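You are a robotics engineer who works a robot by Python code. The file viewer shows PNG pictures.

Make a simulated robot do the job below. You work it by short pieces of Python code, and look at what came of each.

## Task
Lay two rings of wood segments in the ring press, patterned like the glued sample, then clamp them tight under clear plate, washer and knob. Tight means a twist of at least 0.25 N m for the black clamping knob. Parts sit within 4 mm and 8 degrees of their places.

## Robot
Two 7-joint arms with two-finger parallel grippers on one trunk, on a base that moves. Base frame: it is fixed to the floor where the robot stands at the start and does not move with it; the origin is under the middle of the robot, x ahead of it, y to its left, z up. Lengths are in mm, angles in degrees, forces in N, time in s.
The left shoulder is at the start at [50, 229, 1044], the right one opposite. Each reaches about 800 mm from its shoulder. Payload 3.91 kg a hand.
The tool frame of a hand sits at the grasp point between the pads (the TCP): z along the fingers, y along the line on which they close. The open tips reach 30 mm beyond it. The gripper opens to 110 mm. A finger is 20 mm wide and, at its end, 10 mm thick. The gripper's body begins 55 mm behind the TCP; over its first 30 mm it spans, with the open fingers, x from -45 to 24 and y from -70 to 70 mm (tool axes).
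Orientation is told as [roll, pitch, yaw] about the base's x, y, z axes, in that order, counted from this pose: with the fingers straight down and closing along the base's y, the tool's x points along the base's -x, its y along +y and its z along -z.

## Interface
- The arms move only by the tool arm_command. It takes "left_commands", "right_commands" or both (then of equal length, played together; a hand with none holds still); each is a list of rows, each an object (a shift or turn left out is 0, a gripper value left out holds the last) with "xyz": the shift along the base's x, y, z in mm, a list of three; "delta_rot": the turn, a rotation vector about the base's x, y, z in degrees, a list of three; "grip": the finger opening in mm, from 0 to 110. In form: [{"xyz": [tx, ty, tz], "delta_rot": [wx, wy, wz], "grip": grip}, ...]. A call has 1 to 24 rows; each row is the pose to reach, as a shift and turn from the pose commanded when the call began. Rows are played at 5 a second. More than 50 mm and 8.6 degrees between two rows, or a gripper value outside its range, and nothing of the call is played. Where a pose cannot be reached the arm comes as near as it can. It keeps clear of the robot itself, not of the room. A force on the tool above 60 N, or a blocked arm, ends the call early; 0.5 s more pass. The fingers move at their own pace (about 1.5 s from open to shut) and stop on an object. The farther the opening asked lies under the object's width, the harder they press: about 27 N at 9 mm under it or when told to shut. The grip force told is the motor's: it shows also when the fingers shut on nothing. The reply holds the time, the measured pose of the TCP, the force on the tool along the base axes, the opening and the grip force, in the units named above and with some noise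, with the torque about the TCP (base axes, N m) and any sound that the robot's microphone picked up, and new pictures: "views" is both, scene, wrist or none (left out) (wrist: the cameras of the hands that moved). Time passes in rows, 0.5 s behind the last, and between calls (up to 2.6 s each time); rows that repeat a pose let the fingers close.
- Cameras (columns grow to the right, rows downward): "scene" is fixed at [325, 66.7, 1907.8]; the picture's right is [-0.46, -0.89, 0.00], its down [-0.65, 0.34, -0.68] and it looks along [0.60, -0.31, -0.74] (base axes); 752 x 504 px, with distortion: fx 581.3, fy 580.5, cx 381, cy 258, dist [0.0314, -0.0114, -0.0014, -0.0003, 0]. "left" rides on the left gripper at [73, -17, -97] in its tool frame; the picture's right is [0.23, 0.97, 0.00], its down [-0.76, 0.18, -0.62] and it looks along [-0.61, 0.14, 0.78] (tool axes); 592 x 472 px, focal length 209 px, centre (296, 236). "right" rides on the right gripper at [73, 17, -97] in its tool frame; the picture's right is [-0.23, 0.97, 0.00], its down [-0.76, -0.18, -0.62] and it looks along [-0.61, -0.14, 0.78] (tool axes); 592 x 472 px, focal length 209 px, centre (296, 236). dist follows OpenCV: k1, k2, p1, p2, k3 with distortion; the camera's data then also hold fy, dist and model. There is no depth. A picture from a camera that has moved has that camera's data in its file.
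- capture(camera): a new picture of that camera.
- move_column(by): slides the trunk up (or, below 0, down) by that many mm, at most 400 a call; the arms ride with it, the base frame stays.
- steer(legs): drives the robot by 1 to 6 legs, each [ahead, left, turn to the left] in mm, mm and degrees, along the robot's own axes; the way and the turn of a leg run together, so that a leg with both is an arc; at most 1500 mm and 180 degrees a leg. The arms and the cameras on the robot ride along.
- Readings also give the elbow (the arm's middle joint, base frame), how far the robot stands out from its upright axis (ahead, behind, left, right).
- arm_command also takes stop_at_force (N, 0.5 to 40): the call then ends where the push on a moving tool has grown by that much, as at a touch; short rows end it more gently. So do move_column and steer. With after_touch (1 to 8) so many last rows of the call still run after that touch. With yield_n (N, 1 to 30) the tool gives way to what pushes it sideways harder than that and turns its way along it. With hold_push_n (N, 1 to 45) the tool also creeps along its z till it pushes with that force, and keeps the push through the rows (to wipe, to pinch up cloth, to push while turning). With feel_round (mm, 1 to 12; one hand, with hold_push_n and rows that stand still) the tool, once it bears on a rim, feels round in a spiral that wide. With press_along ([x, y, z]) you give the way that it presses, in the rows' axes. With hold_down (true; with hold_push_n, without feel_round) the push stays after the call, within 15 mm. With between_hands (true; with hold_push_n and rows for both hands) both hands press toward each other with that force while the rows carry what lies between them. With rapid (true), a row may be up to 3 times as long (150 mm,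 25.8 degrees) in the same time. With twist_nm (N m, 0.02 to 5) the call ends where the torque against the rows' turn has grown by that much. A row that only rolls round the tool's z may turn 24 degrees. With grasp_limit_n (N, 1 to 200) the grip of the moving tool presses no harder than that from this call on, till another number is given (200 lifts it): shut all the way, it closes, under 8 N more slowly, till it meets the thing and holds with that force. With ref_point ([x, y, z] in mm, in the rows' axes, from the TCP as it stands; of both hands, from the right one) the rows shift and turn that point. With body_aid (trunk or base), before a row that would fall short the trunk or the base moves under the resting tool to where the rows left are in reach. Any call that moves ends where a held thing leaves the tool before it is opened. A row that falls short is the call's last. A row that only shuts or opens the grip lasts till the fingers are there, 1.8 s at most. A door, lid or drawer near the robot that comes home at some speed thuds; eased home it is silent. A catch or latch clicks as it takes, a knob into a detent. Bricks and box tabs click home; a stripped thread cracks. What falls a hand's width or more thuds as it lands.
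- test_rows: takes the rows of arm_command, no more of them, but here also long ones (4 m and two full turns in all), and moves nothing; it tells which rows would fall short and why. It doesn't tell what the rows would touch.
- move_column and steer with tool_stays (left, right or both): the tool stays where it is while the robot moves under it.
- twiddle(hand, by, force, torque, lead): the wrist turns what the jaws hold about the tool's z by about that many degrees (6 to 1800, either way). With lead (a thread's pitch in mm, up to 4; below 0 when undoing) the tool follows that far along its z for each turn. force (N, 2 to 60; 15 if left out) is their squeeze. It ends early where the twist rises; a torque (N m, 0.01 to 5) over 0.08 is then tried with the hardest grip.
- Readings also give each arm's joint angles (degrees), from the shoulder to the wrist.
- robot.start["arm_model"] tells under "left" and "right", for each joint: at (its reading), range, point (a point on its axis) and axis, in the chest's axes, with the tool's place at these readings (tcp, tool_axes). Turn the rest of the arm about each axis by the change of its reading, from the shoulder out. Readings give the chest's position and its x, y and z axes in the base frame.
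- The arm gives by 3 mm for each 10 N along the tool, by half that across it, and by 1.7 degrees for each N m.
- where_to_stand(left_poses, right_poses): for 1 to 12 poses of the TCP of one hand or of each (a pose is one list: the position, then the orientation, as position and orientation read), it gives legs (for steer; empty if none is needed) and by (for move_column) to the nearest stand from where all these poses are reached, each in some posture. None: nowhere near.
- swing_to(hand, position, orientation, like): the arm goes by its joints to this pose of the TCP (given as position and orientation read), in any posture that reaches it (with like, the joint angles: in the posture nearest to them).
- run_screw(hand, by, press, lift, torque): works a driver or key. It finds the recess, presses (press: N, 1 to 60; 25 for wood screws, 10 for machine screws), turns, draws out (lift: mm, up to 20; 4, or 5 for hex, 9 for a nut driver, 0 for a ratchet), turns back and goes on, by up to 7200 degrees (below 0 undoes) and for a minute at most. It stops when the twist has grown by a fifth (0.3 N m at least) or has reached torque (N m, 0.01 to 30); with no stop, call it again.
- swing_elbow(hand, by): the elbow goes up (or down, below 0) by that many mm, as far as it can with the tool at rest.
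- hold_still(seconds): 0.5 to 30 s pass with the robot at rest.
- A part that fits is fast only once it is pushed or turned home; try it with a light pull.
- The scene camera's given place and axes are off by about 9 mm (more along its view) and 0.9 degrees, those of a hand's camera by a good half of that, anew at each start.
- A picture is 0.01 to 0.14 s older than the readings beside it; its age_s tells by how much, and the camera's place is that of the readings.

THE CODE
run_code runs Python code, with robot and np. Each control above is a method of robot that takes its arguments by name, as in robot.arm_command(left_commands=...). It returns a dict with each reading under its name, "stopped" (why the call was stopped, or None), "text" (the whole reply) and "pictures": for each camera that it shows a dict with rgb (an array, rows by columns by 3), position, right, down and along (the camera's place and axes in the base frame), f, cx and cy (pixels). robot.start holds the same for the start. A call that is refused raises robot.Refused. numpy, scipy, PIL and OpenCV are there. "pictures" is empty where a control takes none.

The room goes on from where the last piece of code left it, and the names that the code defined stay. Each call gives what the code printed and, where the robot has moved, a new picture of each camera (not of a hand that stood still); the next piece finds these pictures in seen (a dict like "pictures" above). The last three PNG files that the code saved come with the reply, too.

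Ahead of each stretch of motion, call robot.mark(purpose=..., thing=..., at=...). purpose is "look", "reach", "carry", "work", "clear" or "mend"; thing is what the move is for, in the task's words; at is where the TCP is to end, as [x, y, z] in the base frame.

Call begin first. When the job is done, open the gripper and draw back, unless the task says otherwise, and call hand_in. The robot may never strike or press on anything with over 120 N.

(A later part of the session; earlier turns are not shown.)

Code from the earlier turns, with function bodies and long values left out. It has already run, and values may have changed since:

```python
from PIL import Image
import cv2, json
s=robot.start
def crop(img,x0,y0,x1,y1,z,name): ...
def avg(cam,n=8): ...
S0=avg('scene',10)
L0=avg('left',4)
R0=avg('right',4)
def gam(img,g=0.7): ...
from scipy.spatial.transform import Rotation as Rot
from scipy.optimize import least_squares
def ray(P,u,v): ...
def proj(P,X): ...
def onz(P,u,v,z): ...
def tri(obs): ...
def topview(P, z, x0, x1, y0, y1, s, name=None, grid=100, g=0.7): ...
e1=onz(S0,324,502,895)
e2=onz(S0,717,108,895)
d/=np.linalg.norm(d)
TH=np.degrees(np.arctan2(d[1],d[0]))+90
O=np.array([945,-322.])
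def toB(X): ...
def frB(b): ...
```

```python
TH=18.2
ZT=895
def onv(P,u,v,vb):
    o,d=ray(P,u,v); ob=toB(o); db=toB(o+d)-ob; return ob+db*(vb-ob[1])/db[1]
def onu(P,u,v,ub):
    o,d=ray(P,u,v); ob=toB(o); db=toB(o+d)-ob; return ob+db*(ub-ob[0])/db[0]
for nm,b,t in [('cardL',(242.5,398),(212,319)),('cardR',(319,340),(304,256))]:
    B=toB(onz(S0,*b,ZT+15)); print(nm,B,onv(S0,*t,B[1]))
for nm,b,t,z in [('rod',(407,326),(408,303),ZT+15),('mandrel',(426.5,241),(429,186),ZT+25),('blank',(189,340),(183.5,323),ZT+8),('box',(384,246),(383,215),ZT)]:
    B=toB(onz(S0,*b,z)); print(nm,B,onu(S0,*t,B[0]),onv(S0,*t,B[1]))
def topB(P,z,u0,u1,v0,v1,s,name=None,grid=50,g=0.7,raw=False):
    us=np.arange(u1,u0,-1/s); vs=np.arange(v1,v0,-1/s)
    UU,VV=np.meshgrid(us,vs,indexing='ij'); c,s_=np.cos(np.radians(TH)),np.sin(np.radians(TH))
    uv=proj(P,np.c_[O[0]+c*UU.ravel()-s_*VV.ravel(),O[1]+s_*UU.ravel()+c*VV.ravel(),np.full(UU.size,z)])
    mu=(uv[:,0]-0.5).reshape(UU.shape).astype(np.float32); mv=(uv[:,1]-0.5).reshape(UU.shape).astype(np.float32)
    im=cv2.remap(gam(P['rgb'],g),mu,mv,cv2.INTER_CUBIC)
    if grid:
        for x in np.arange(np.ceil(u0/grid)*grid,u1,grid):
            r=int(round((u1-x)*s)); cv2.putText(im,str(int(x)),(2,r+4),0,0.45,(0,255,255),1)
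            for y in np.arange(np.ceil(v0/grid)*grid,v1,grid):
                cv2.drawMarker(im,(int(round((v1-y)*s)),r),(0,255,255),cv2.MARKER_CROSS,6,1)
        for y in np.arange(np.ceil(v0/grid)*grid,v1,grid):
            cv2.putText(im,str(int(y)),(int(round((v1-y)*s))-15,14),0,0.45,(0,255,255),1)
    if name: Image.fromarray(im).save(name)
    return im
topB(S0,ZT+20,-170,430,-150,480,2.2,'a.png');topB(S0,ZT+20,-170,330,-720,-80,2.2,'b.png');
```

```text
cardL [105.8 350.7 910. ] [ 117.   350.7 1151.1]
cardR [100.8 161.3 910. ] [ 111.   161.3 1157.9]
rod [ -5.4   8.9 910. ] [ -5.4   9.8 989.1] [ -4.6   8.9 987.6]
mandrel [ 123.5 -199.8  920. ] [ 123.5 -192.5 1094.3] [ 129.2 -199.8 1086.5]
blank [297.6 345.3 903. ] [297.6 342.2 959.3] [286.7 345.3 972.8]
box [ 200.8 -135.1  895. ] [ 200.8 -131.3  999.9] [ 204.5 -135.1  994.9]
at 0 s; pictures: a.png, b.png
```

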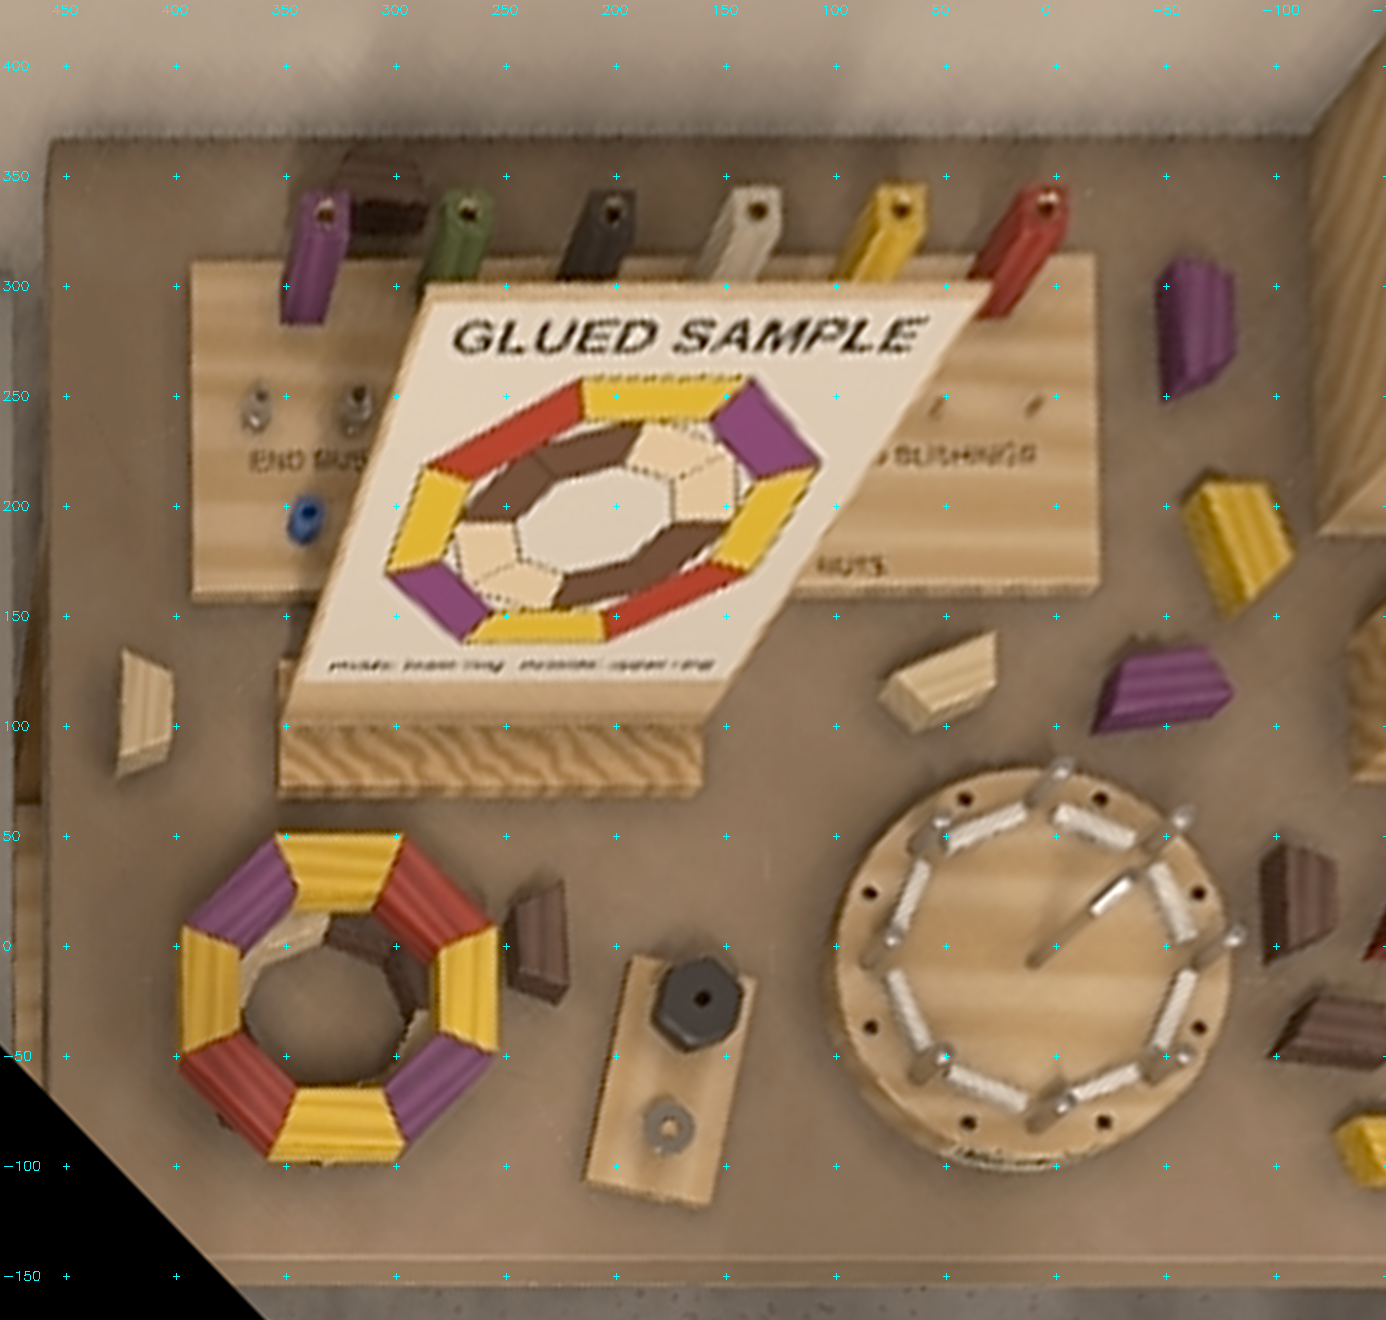

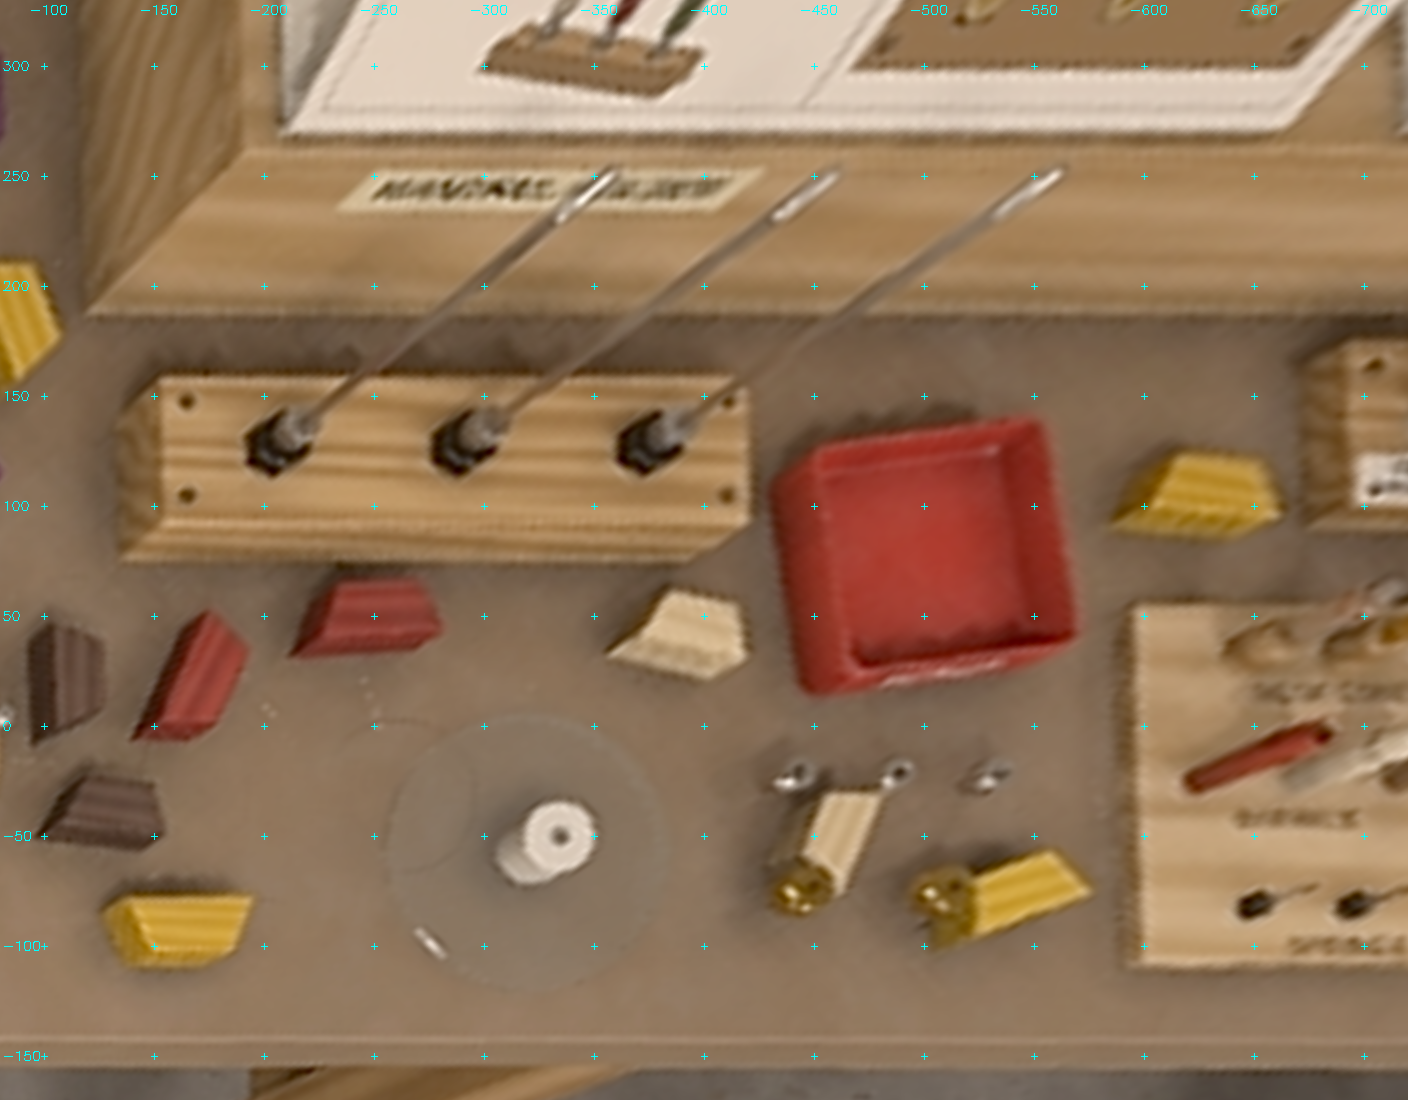

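```python
crop(gam(S0['rgb']),540,20,752,200,6,'a.png')
crop(gam(S0['rgb'],0.55),165,295,225,345,20,'b.png')
crop(gam(S0['rgb'],0.7),525,195,600,245,16,'c.png')
```

```text
at 0 s; pictures: a.png, b.png, c.png
```

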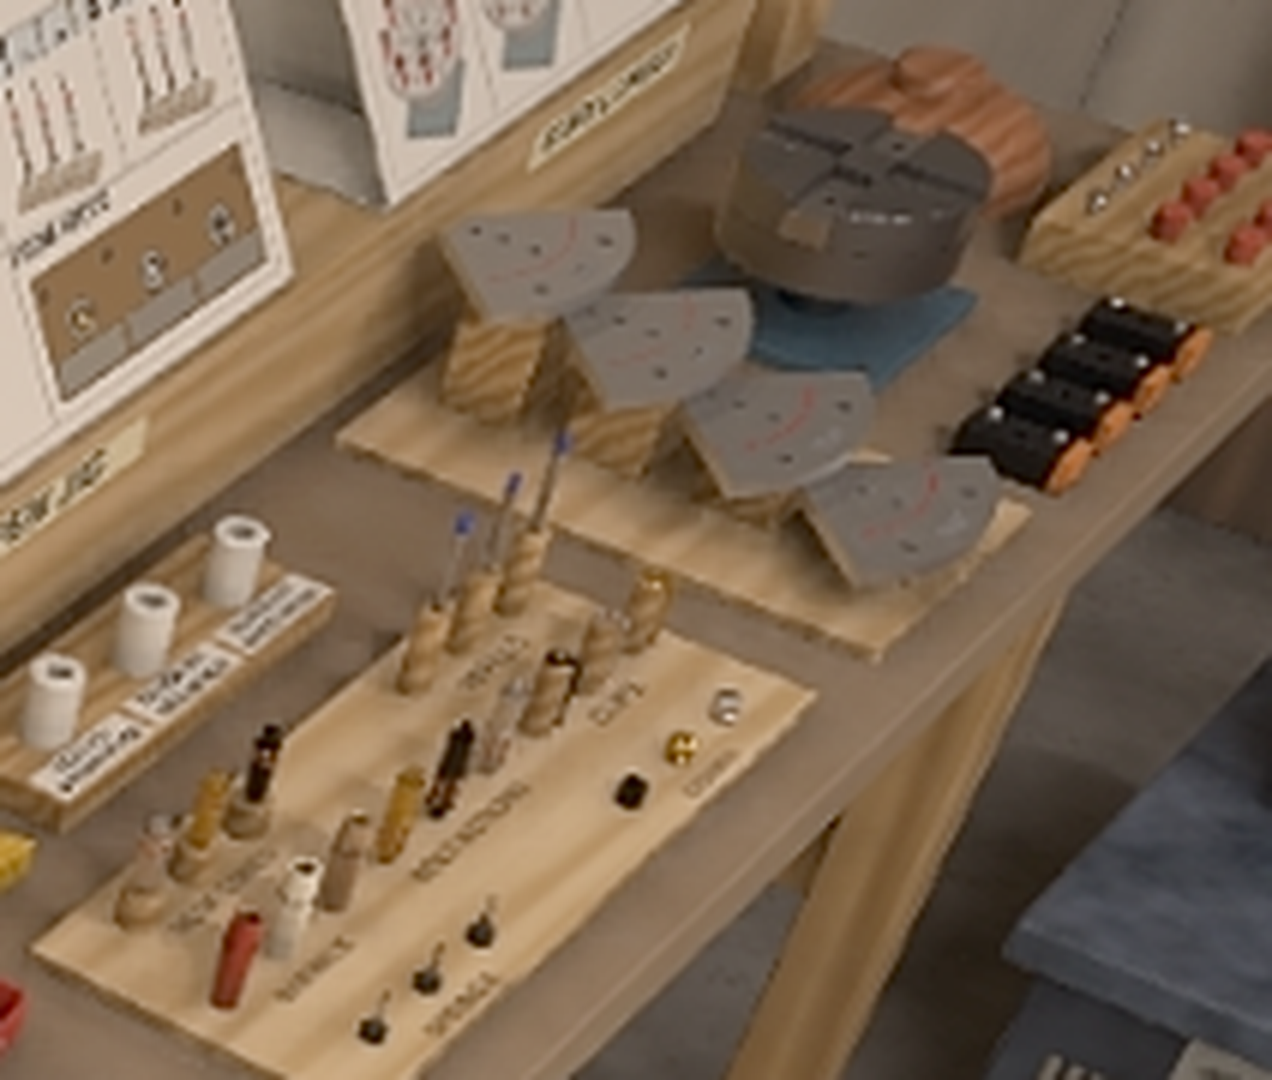

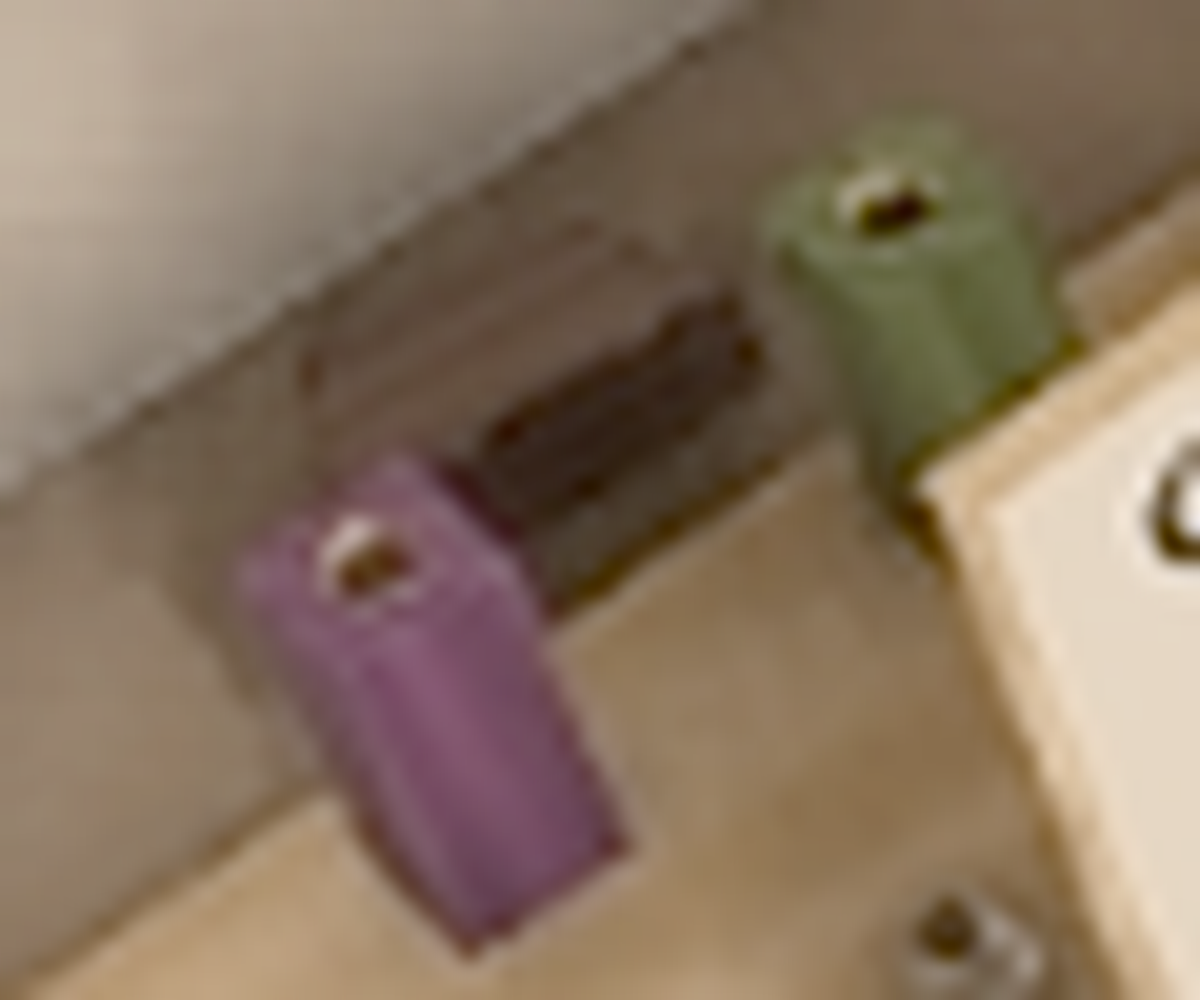

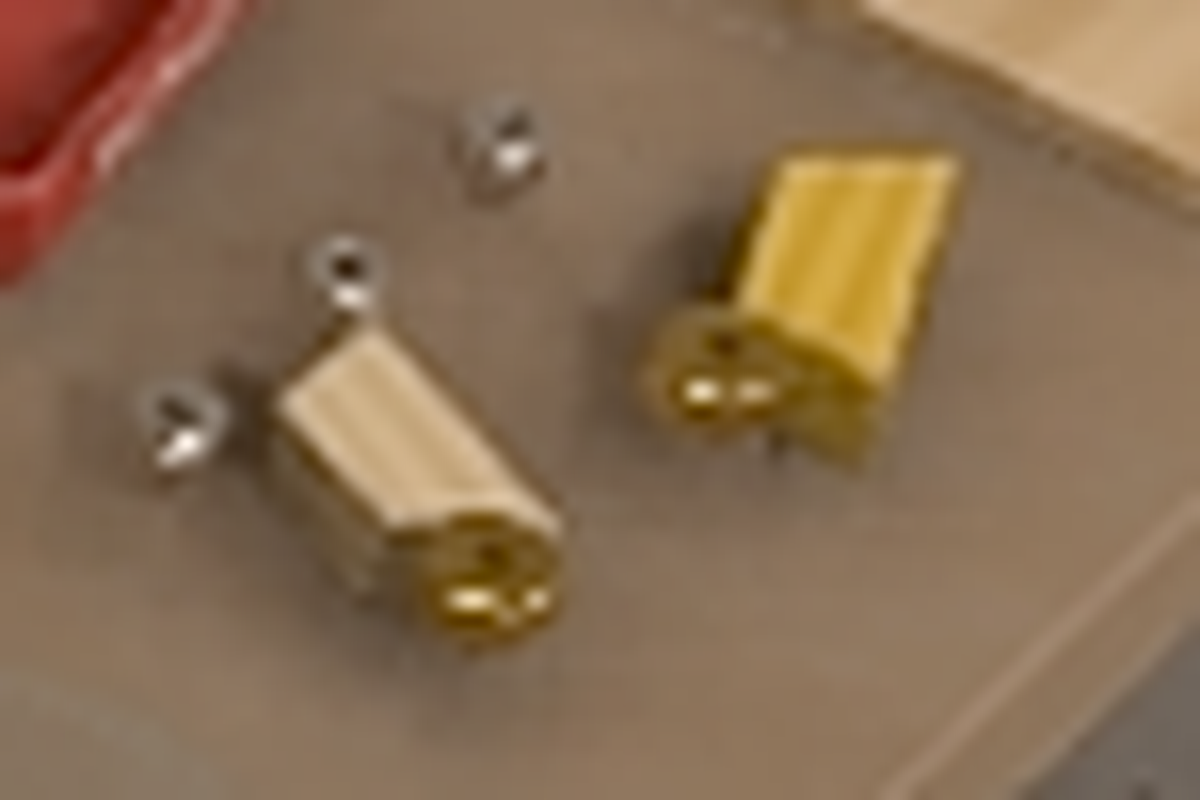

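```python
def Rtool(rpy): return Rot.from_euler('xyz',rpy,degrees=True).as_matrix()@np.diag([-1.,1,-1])
def camtool(P,r,h):
    R=Rtool(r[h+'_orientation']); p=np.array(r[h+'_position'])
    return dict(position=R.T@(P['position']-p),right=R.T@P['right'],down=R.T@P['down'],along=R.T@P['along'],f=P['f'],cx=P['cx'],cy=P['cy'])
rs=[robot.capture(camera='left') for _ in range(10)]
np.set_printoptions(precision=3)
for r in rs[:6]:
    c=camtool(r['pictures']['left'],r,'left'); print(r['left_position'],r['left_orientation'],r['pictures']['left']['position'],c['position'],c['along'])
print(rs[0]['text'])
Image.fromarray(gam(L0['rgb'])).resize((592*2,472*2),Image.LANCZOS).save('a.png')
crop(gam(L0['rgb']),100,160,240,280,9,'b.png')
crop(gam(L0['rgb']),350,195,490,360,7,'c.png')
```

```text
Traceback (most recent call last):
  File "code9", line 9, in <module>
    c=camtool(r['pictures']['left'],r,'left'); print(r['left_position'],r['left_orientation'],r['pictures']['left']['position'],c['position'],c['along'])
  File "code9", line 4, in camtool
    R=Rtool(r[h+'_orientation']); p=np.array(r[h+'_position'])
            ~^^^^^^^^^^^^^^^^^^
KeyError: 'left_orientation'
at 0 s; pictures: none, as the robot has not moved
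```

```python
print(rs[0].keys(), rs[0]['text'])
for r in rs[:5]: print(r['pictures']['left']['position'],r['pictures']['left']['along'],r['pictures']['left']['right'],r['pictures']['left']['age_s'])
CT={}
for h in ('left','right'):
    CT[h]=camtool(s['pictures'][h],s,h); print(CT[h])
Image.fromarray(gam(L0['rgb'])).resize((592*2,472*2),Image.LANCZOS).save('a.png')
crop(gam(L0['rgb']),100,160,240,280,9,'b.png')
crop(gam(L0['rgb']),350,195,490,360,7,'c.png')
```

```text
dict_keys(['stopped', 'text', 'taken', 'pictures']) taken
[ 343.3   -3.1 1342. ] [ 0.607  0.142 -0.782] [-0.23   0.973 -0.002] 0.112
[ 343.3   -3.1 1342. ] [ 0.607  0.142 -0.782] [-0.23   0.973 -0.002] 0.112
[ 343.3   -3.1 1342. ] [ 0.607  0.142 -0.782] [-0.23   0.973 -0.002] 0.112
[ 343.3   -3.1 1342. ] [ 0.607  0.142 -0.782] [-0.23   0.973 -0.002] 0.112
[ 343.3   -3.1 1342. ] [ 0.607  0.142 -0.782] [-0.23   0.973 -0.002] 0.112
{'position': array([ 72.131, -17.974, -97.1  ]), 'right': array([0.228, 0.974, 0.002]), 'down': array([-0.761,  0.18 , -0.623]), 'along': array([-0.607,  0.141,  0.782]), 'f': 209.1, 'cx': 296.0, 'cy': 236.0}
{'position': array([ 72. ,  14.1, -98.4]), 'right': array([-0.228,  0.974,  0.001]), 'down': array([-0.761, -0.177, -0.624]), 'along': array([-0.608, -0.143,  0.781]), 'f': 209.1, 'cx': 296.0, 'cy': 236.0}
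at 0 s; pictures: a.png, b.png, c.png
```

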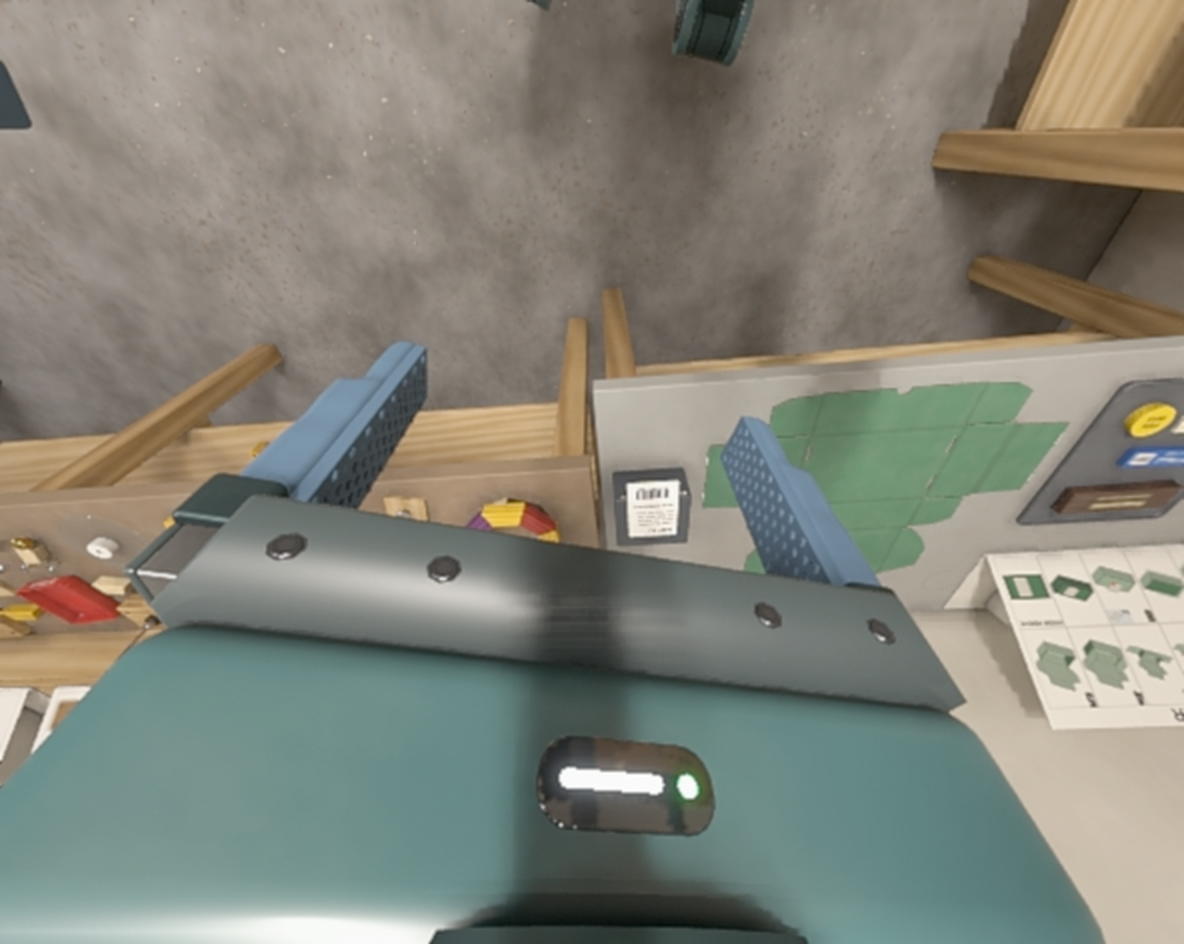

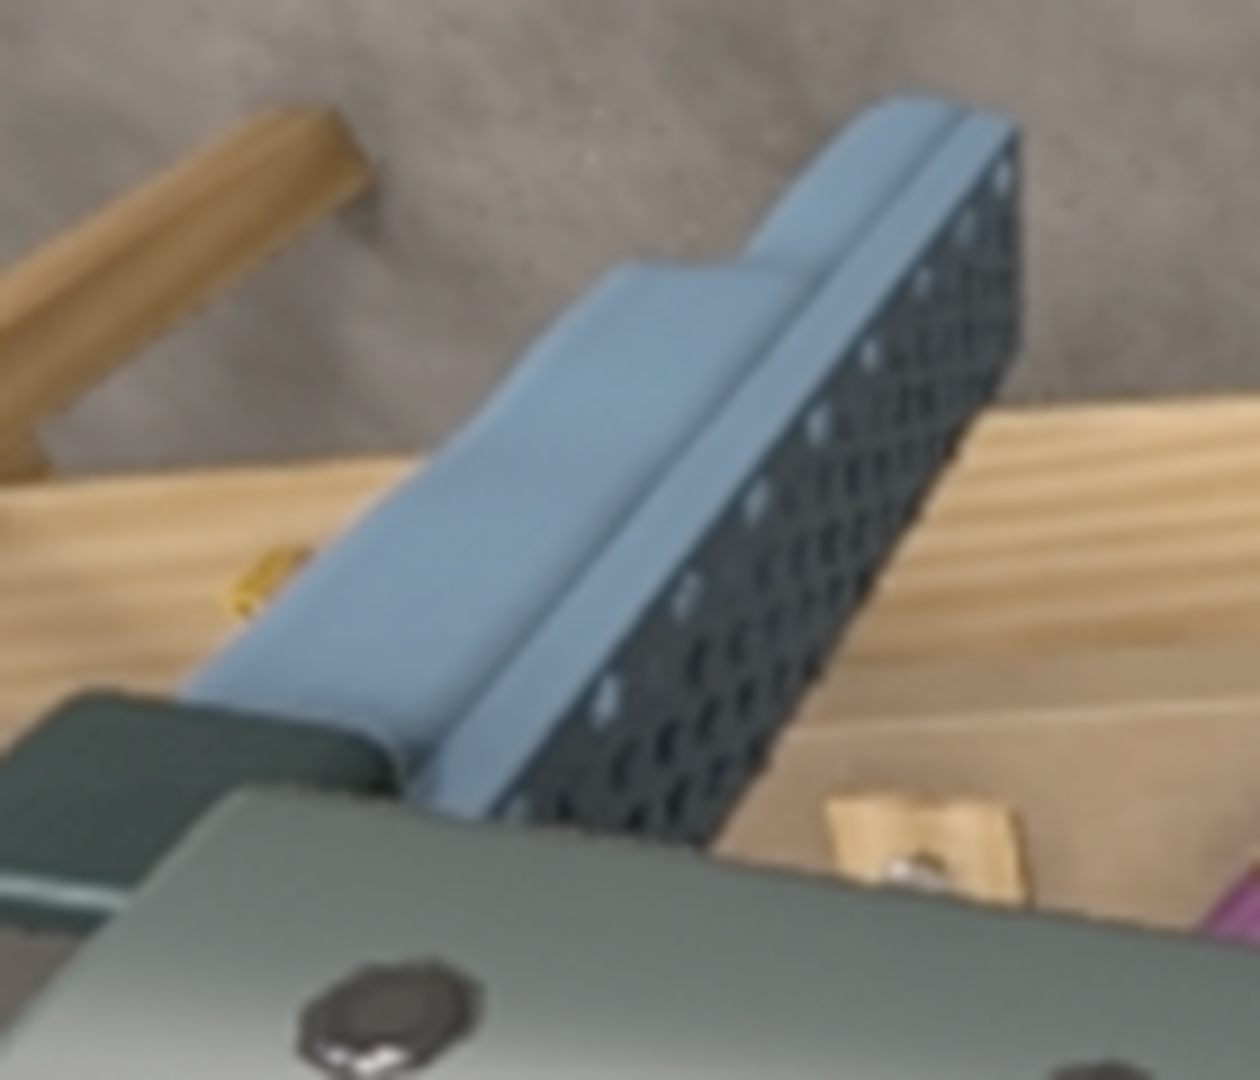

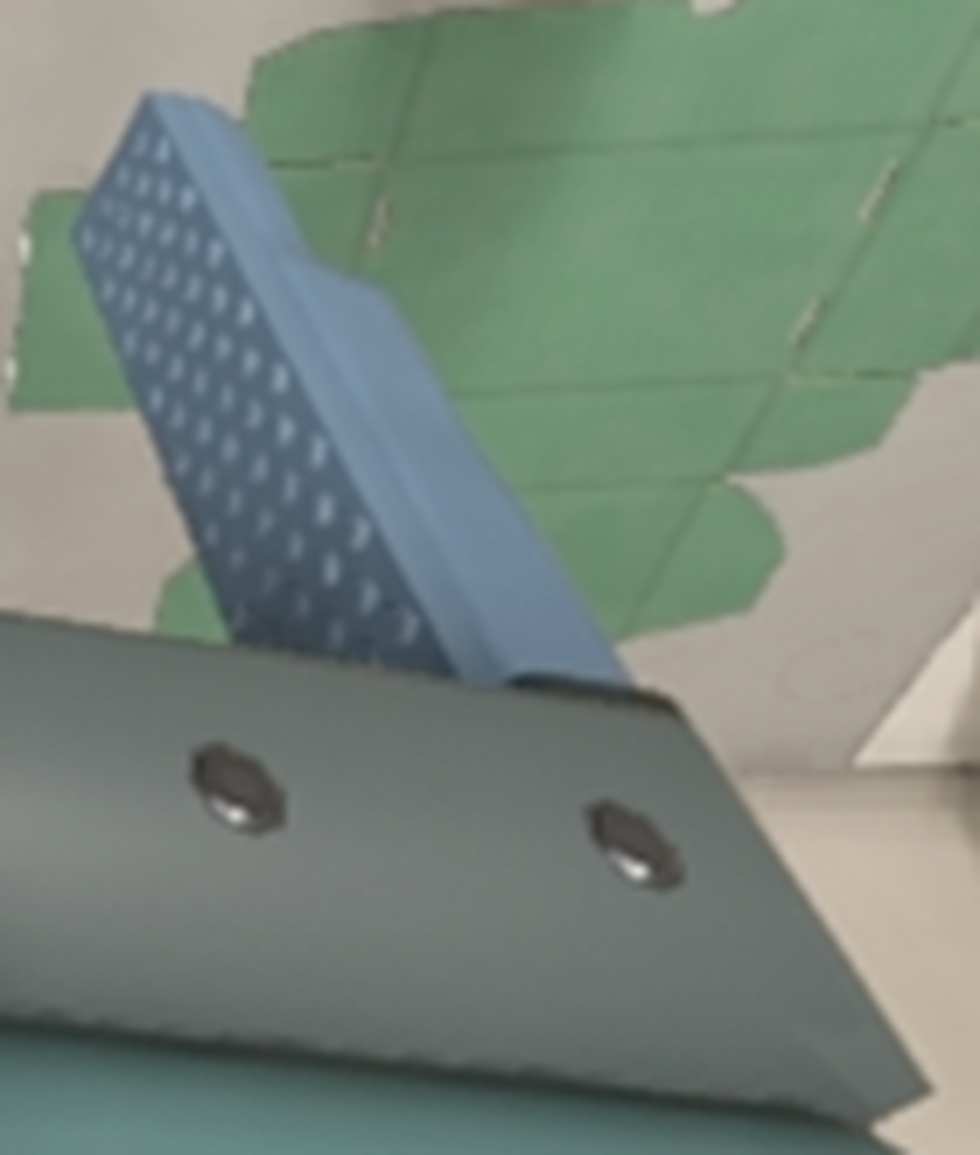

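```python
np.set_printoptions(precision=1)
def nomcam(h):
    sg=-1 if h=='left' else 1
    p=np.array([73,17.*sg,-97]); a=np.array([-0.6075,-0.1420*sg,0.7815]); a/=np.linalg.norm(a)
    r=np.array([-0.2276*sg,0.9738,0]); r-=a*(a@r); r/=np.linalg.norm(r); d=np.cross(a,r)
    return dict(position=p,right=r,down=d,along=a,f=209.1,cx=296.,cy=236.)
NC={h:nomcam(h) for h in ('left','right')}
C=NC['left']; print(C)
print(proj(C,[[10,-55,30],[-10,-55,30],[10,55,30],[-10,55,30]]))
def onax(P,u,v,ax,val):
    o,d=ray(P,u,v); return o+d*(val-o[ax])/d[ax]
for nm,uv in [('tipLn',(213.1,173.9)),('tipLf',(213.6,198.3))]: print(nm,onax(C,*uv,1,-55))
for nm,uv in [('tipRn',(371.4,208.1)),('tipRf',(360.3,227.6))]: print(nm,onax(C,*uv,1,55))
for nm,uv in [('tip outer',(197,171.5)),('step in',(183,188)),('step out',(169,189.5)),('outer up',(121,237)),('carriage',(109,237)),('carr2',(87,257)),('carr3',(63,286))]: print(nm,onax(C,*uv,0,10))
for nm,uv in [('hous L',(126,248)),('hous R',(446,295)),('hous L2',(76,304)),('hous R2',(483,351)),('body L',(70,322)),('body R',(485,365))]: print(nm,onax(C,*uv,0,24),onax(C,*uv,0,20))
AM=s['arm_model']
def fk(h,q,full=False):
    m=AM[h]; R=np.eye(3); t=np.zeros(3); pts=[];axs=[]
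    for i in range(7):
        p=np.array(m['point'][i]); a=np.array(m['axis'][i]); a=a/np.linalg.norm(a)
        pts.append(R@p+t); axs.append(R@a)
        Ri=Rot.from_rotvec(a*np.radians(q[i]-m['at'][i])).as_matrix()
        t=R@(p-Ri@p)+t; R=R@Ri
    P=R@np.array(m['tcp'])+t; RT=R@np.array(m['tool_axes']).T
    return (P,RT,np.array(pts),np.array(axs)) if full else (P,RT)
for h in AM:
    P,RT,pts,axs=fk(h,[0,0,0,0,0,0,0],True); print(h,P,pts,axs.round(2))
```

```text
{'position': array([ 73., -17., -97.]), 'right': array([ 0.2,  1. , -0. ]), 'down': array([-0.8,  0.2, -0.6]), 'along': array([-0.6,  0.1,  0.8]), 'f': 209.1, 'cx': 296.0, 'cy': 236.0}
[[214.7 175.8]
 [215.  202.9]
 [374.9 209.8]
 [363.  231.7]]
tipLn [ 12.6 -55.   26.8]
tipLf [ -4.7 -55.   27.1]
tipRn [ 8.  55.  35.6]
tipRf [-11.   55.   36.7]
tip outer [ 10.  -66.   30.7]
step in [ 10.  -65.2   7.8]
step out [ 10.  -70.4   3.6]
outer up [ 10.  -69.8 -35.8]
carriage [ 10.  -73.3 -36.8]
carr2 [ 10.  -73.2 -47.3]
carr3 [ 10.  -71.4 -58.8]
hous L [ 24.  -54.5 -53.3] [ 20.  -57.5 -49.7]
hous R [ 24.   49.2 -52. ] [ 20.   54.6 -48.3]
hous L2 [ 24.  -53.9 -71.1] [ 20.  -56.9 -69. ]
hous R2 [ 24.   49.2 -70.9] [ 20.   54.6 -68.8]
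body L [ 24.  -52.2 -74.9] [ 20.  -55.  -73.1]
body R [ 24.   46.7 -74.7] [ 20.   51.9 -72.9]
left [  50.1  229.1 -800. ] [[  50.   164.6    0. ]
 [  50.   229.     0. ]
 [  50.   229.1  -93. ]
 [  70.   229.1 -310. ]
 [  50.1  229.1 -406.1]
 [  50.1  229.1 -610. ]
 [  50.1  229.  -665. ]] [[ 0. -1.  0.]
 [ 1.  0. -0.]
 [ 0. -0.  1.]
 [-0. -1. -0.]
 [ 0. -0.  1.]
 [ 0. -1.  0.]
 [ 0.  0.  1.]]
right [  50. -229. -800.] [[  50.  -164.6    0. ]
 [  50.  -229.     0. ]
 [  50.  -229.   -93. ]
 [  70.  -229.  -310. ]
 [  50.1 -228.9 -406. ]
 [  50.  -228.9 -610. ]
 [  49.9 -228.9 -665. ]] [[ 0. -1.  0.]
 [-1.  0. -0.]
 [ 0.  0. -1.]
 [ 0. -1. -0.]
 [-0.  0. -1.]
 [ 0. -1. -0.]
 [ 0.  0. -1.]]
at 0 s; pictures: none, as the robot has not moved
```

```python
print('grey corner',toB(onz(L0,297,195,895)),toB(onz(L0,297,195,850)))
RNG={h:np.array(AM[h]['range']) for h in AM}
def RB(yaw,pitch=0,roll=0):
    # tool rotation in base frame; yaw from the bench's u; pitch>0: fingers lean to tool -x (away from camera); roll about tool x
    return Rot.from_euler('z',TH+yaw,degrees=True).as_matrix()@Rot.from_euler('y',-pitch,degrees=True).as_matrix()@Rot.from_euler('x',roll,degrees=True).as_matrix()@np.diag([-1.,1,-1])
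def ik(h,p,R,q0,chest,w=0.02,elbow=None):
    cp,cR=chest; pl=cR.T@(np.array(p)-cp); Rl=cR.T@R
    def f(q):
        P,RT,pts,_=fk(h,q,True)
        r=np.r_[P-pl,200*Rot.from_matrix(RT@Rl.T).as_rotvec(),w*(q-q0)]
        return r
    q0=np.clip(np.array(q0,float),RNG[h][:,0]+.01,RNG[h][:,1]-.01)
    sol=least_squares(f,q0,bounds=(RNG[h][:,0],RNG[h][:,1]))
    P,RT,pts,_=fk(h,sol.x,True)
    return sol.x,np.linalg.norm(sol.fun[:6]),(cR@pts.T).T+cp
def chestB(u,v,psi,z): return (frB([u,v,z]),Rot.from_euler('z',TH+psi,degrees=True).as_matrix())
ch=chestB(-410,160,-45,1270)
q=np.array(AM['left']['at'])
for nm,b,y,pt in [('start',(-106,-123,1245),-45,0),('press',(-5,9,1050),-45,0),('press',(-5,9,950),0,0),('light2',(120,45,935),20,0),('dark2',(25,-112,935),0,0),('dark3',(-35,-130,935),-90,0),('dark1',(0,235,935),0,0),('light1',(110,420,935),0,0),('dark4hi',(310,307,1200),0,10),('dark4',(345,307,935),0,10)]:
    q,e,pts=ik('left',frB(b),RB(y,pt),q,ch); print(nm,q,round(e,1),'elbow',toB(pts[3]),'wrist',toB(pts[5]))
print(frB([-410,160]))
```

```text
grey corner [-240.6  472.6  895. ] [-217.4  470.7  850. ]
start [ 134.5   12.2 -115.6   91.5  133.9  -78.9   64.6] 0.0 elbow [ -19.8  161.7 1478.9] wrist [-106.  -123.1 1435. ]
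press [ 124.5   35.9 -138.2  118.1  105.4  -55.8   65.5] 0.0 elbow [  65.1  250.9 1404.2] wrist [  -5.     8.9 1240. ]
press [ 111.1   30.3 -143.6  112.9   92.9  -44.5  117.6] 0.0 elbow [  75.2  205.1 1353.4] wrist [  -4.9    8.9 1140. ]
light2 [ 107.9   42.4 -145.1   96.5  101.9  -46.9  107.8] 0.0 elbow [  91.9  265.9 1327.1] wrist [ 120.1   44.9 1125. ]
dark2 [  99.2   16.6 -133.1   82.1  107.7  -52.1  100.9] 0.0 elbow [  51.9  127.6 1304.6] wrist [  25.1 -112.1 1125. ]
dark3 [  96.5   12.7 -127.2   85.4  101.   -55.3   22.1] 0.0 elbow [  40.3  107.9 1292.8] wrist [ -35. -130. 1125.]
dark1 [  92.6   92.6 -129.6  136.6   61.2  -65.7   95.4] 0.0 elbow [   7.9  504.9 1257.3] wrist [   0.1  234.9 1125. ]
light1 [  90.9  118.5 -118.6  111.1   78.8  -64.3   40.3] 0.0 elbow [-107.8  578.7 1258.4] wrist [ 110.  420. 1125.]
dark4hi [ 117.    83.2  -98.7   76.5   82.5 -100.4   36.3] 0.0 elbow [  39.8  466.  1293. ] wrist [ 277.   307.  1387.1]
dark4 [  80.9   74.4 -109.2   61.1   96.1  -55.9   32.4] 0.0 elbow [  64.9  423.9 1247.5] wrist [ 312.   307.  1122.1]
[ 505.5 -298.1]
at 0 s; pictures: none, as the robot has not moved
```

```python
def leg_to(cur,tgt):
    dth=(tgt[2]-cur[2]+180)%360-180
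    d=Rot.from_euler('z',-cur[2]-dth/2,degrees=True).as_matrix()[:2,:2]@(np.array(tgt[:2])-cur[:2])
    k=np.sinc(np.radians(dth/2)/np.pi)
    return [float(d[0]/k),float(d[1]/k),float(dth)]
tg=np.r_[frB([-420,150]),TH-45]
lg=leg_to(np.array([0,0,0.]),tg); print(tg,lg)
robot.mark(purpose="reach",thing="wood segments",at=[float(x) for x in frB([-116,-133,1245])])
r=robot.steer(legs=[lg]); print(r['text'])
r1=r
```

```text
[ 499.2 -310.7  -26.8] [562.6883921271748, -188.2586171061456, -26.80000000000001]
t: 3.6
left_position: [873.9, -485.2, 1244.0]
left_orientation: [0.1, 0.0, -26.7]
left_ft_force: [-0.4, 0.3, -0.4]
left_torque: [-0.01, -0.01, 0.0]
left_opening: 110.0
left_gripper_force: 0.0
left_joint angles: [144.5, -0.3, -108.6, 46.3, 142.6, -115.2, 49.6]
left_elbow: [800.0, -230.4, 1293.8]
right_position: [714.1, -720.7, 1177.0]
right_orientation: [0.0, -0.1, -26.8]
right_ft_force: [0.2, 0.3, 1.3]
right_torque: [0.0, 0.0, 0.01]
right_opening: 110.4
right_gripper_force: 0.1
right_joint angles: [146.3, 47.3, -107.3, 89.4, -51.8, 115.2, -135.0]
right_elbow: [456.5, -790.7, 1228.4]
trunk travel left (down, up): [-264.0, 239.0]
robot x, y, heading: [494.3, -311.7, -27.0]
stands out: [465.0, 295.0, 295.0, 513.0]
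chest position: [496.4, -313.1, 1044.2]
chest axes: [[0.8929, -0.4503, -0.0002], [0.4503, 0.8929, 0.0001], [0.0002, -0.0002, 1.0]]
at 4 s; pictures: scene, right, left
```

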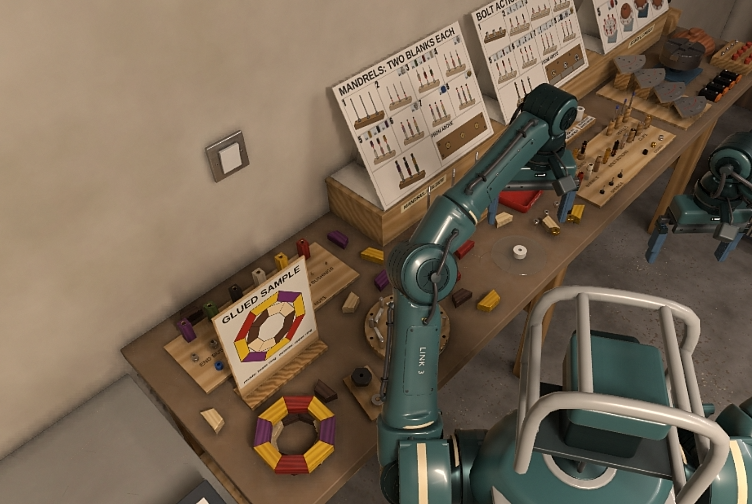

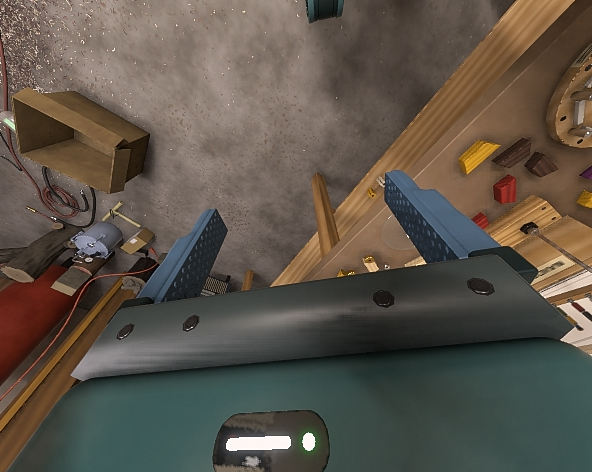

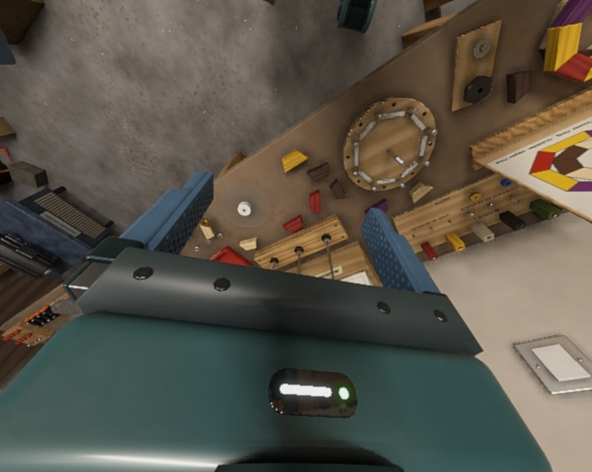

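```python
V={'S0':S0,'L0':L0,'R0':R0}
V['L1']=avg('left',4); V['R1']=avg('right',4); V['S1']=avg('scene',4)
L1=V['L1'];R1=V['R1']
print(seen['left']['position'],L1['position'],r1['left_position'],camtool(L1,r1,'left')['position'],camtool(R1,r1,'right')['position'])
crop(gam(L1['rgb']),335,85,455,215,10,'a.png')
crop(gam(L1['rgb']),440,0,592,240,5,'b.png')
crop(gam(L1['rgb']),190,135,360,285,8,'c.png')
```

```text
[ 802.8 -469.4 1340.7] [ 802.8 -469.4 1340.7] [873.9, -485.2, 1244.0] [ 70.6 -17.7 -96.7] [ 71.2  18.2 -96.6]
at 4 s; pictures: a.png, b.png, c.png
```

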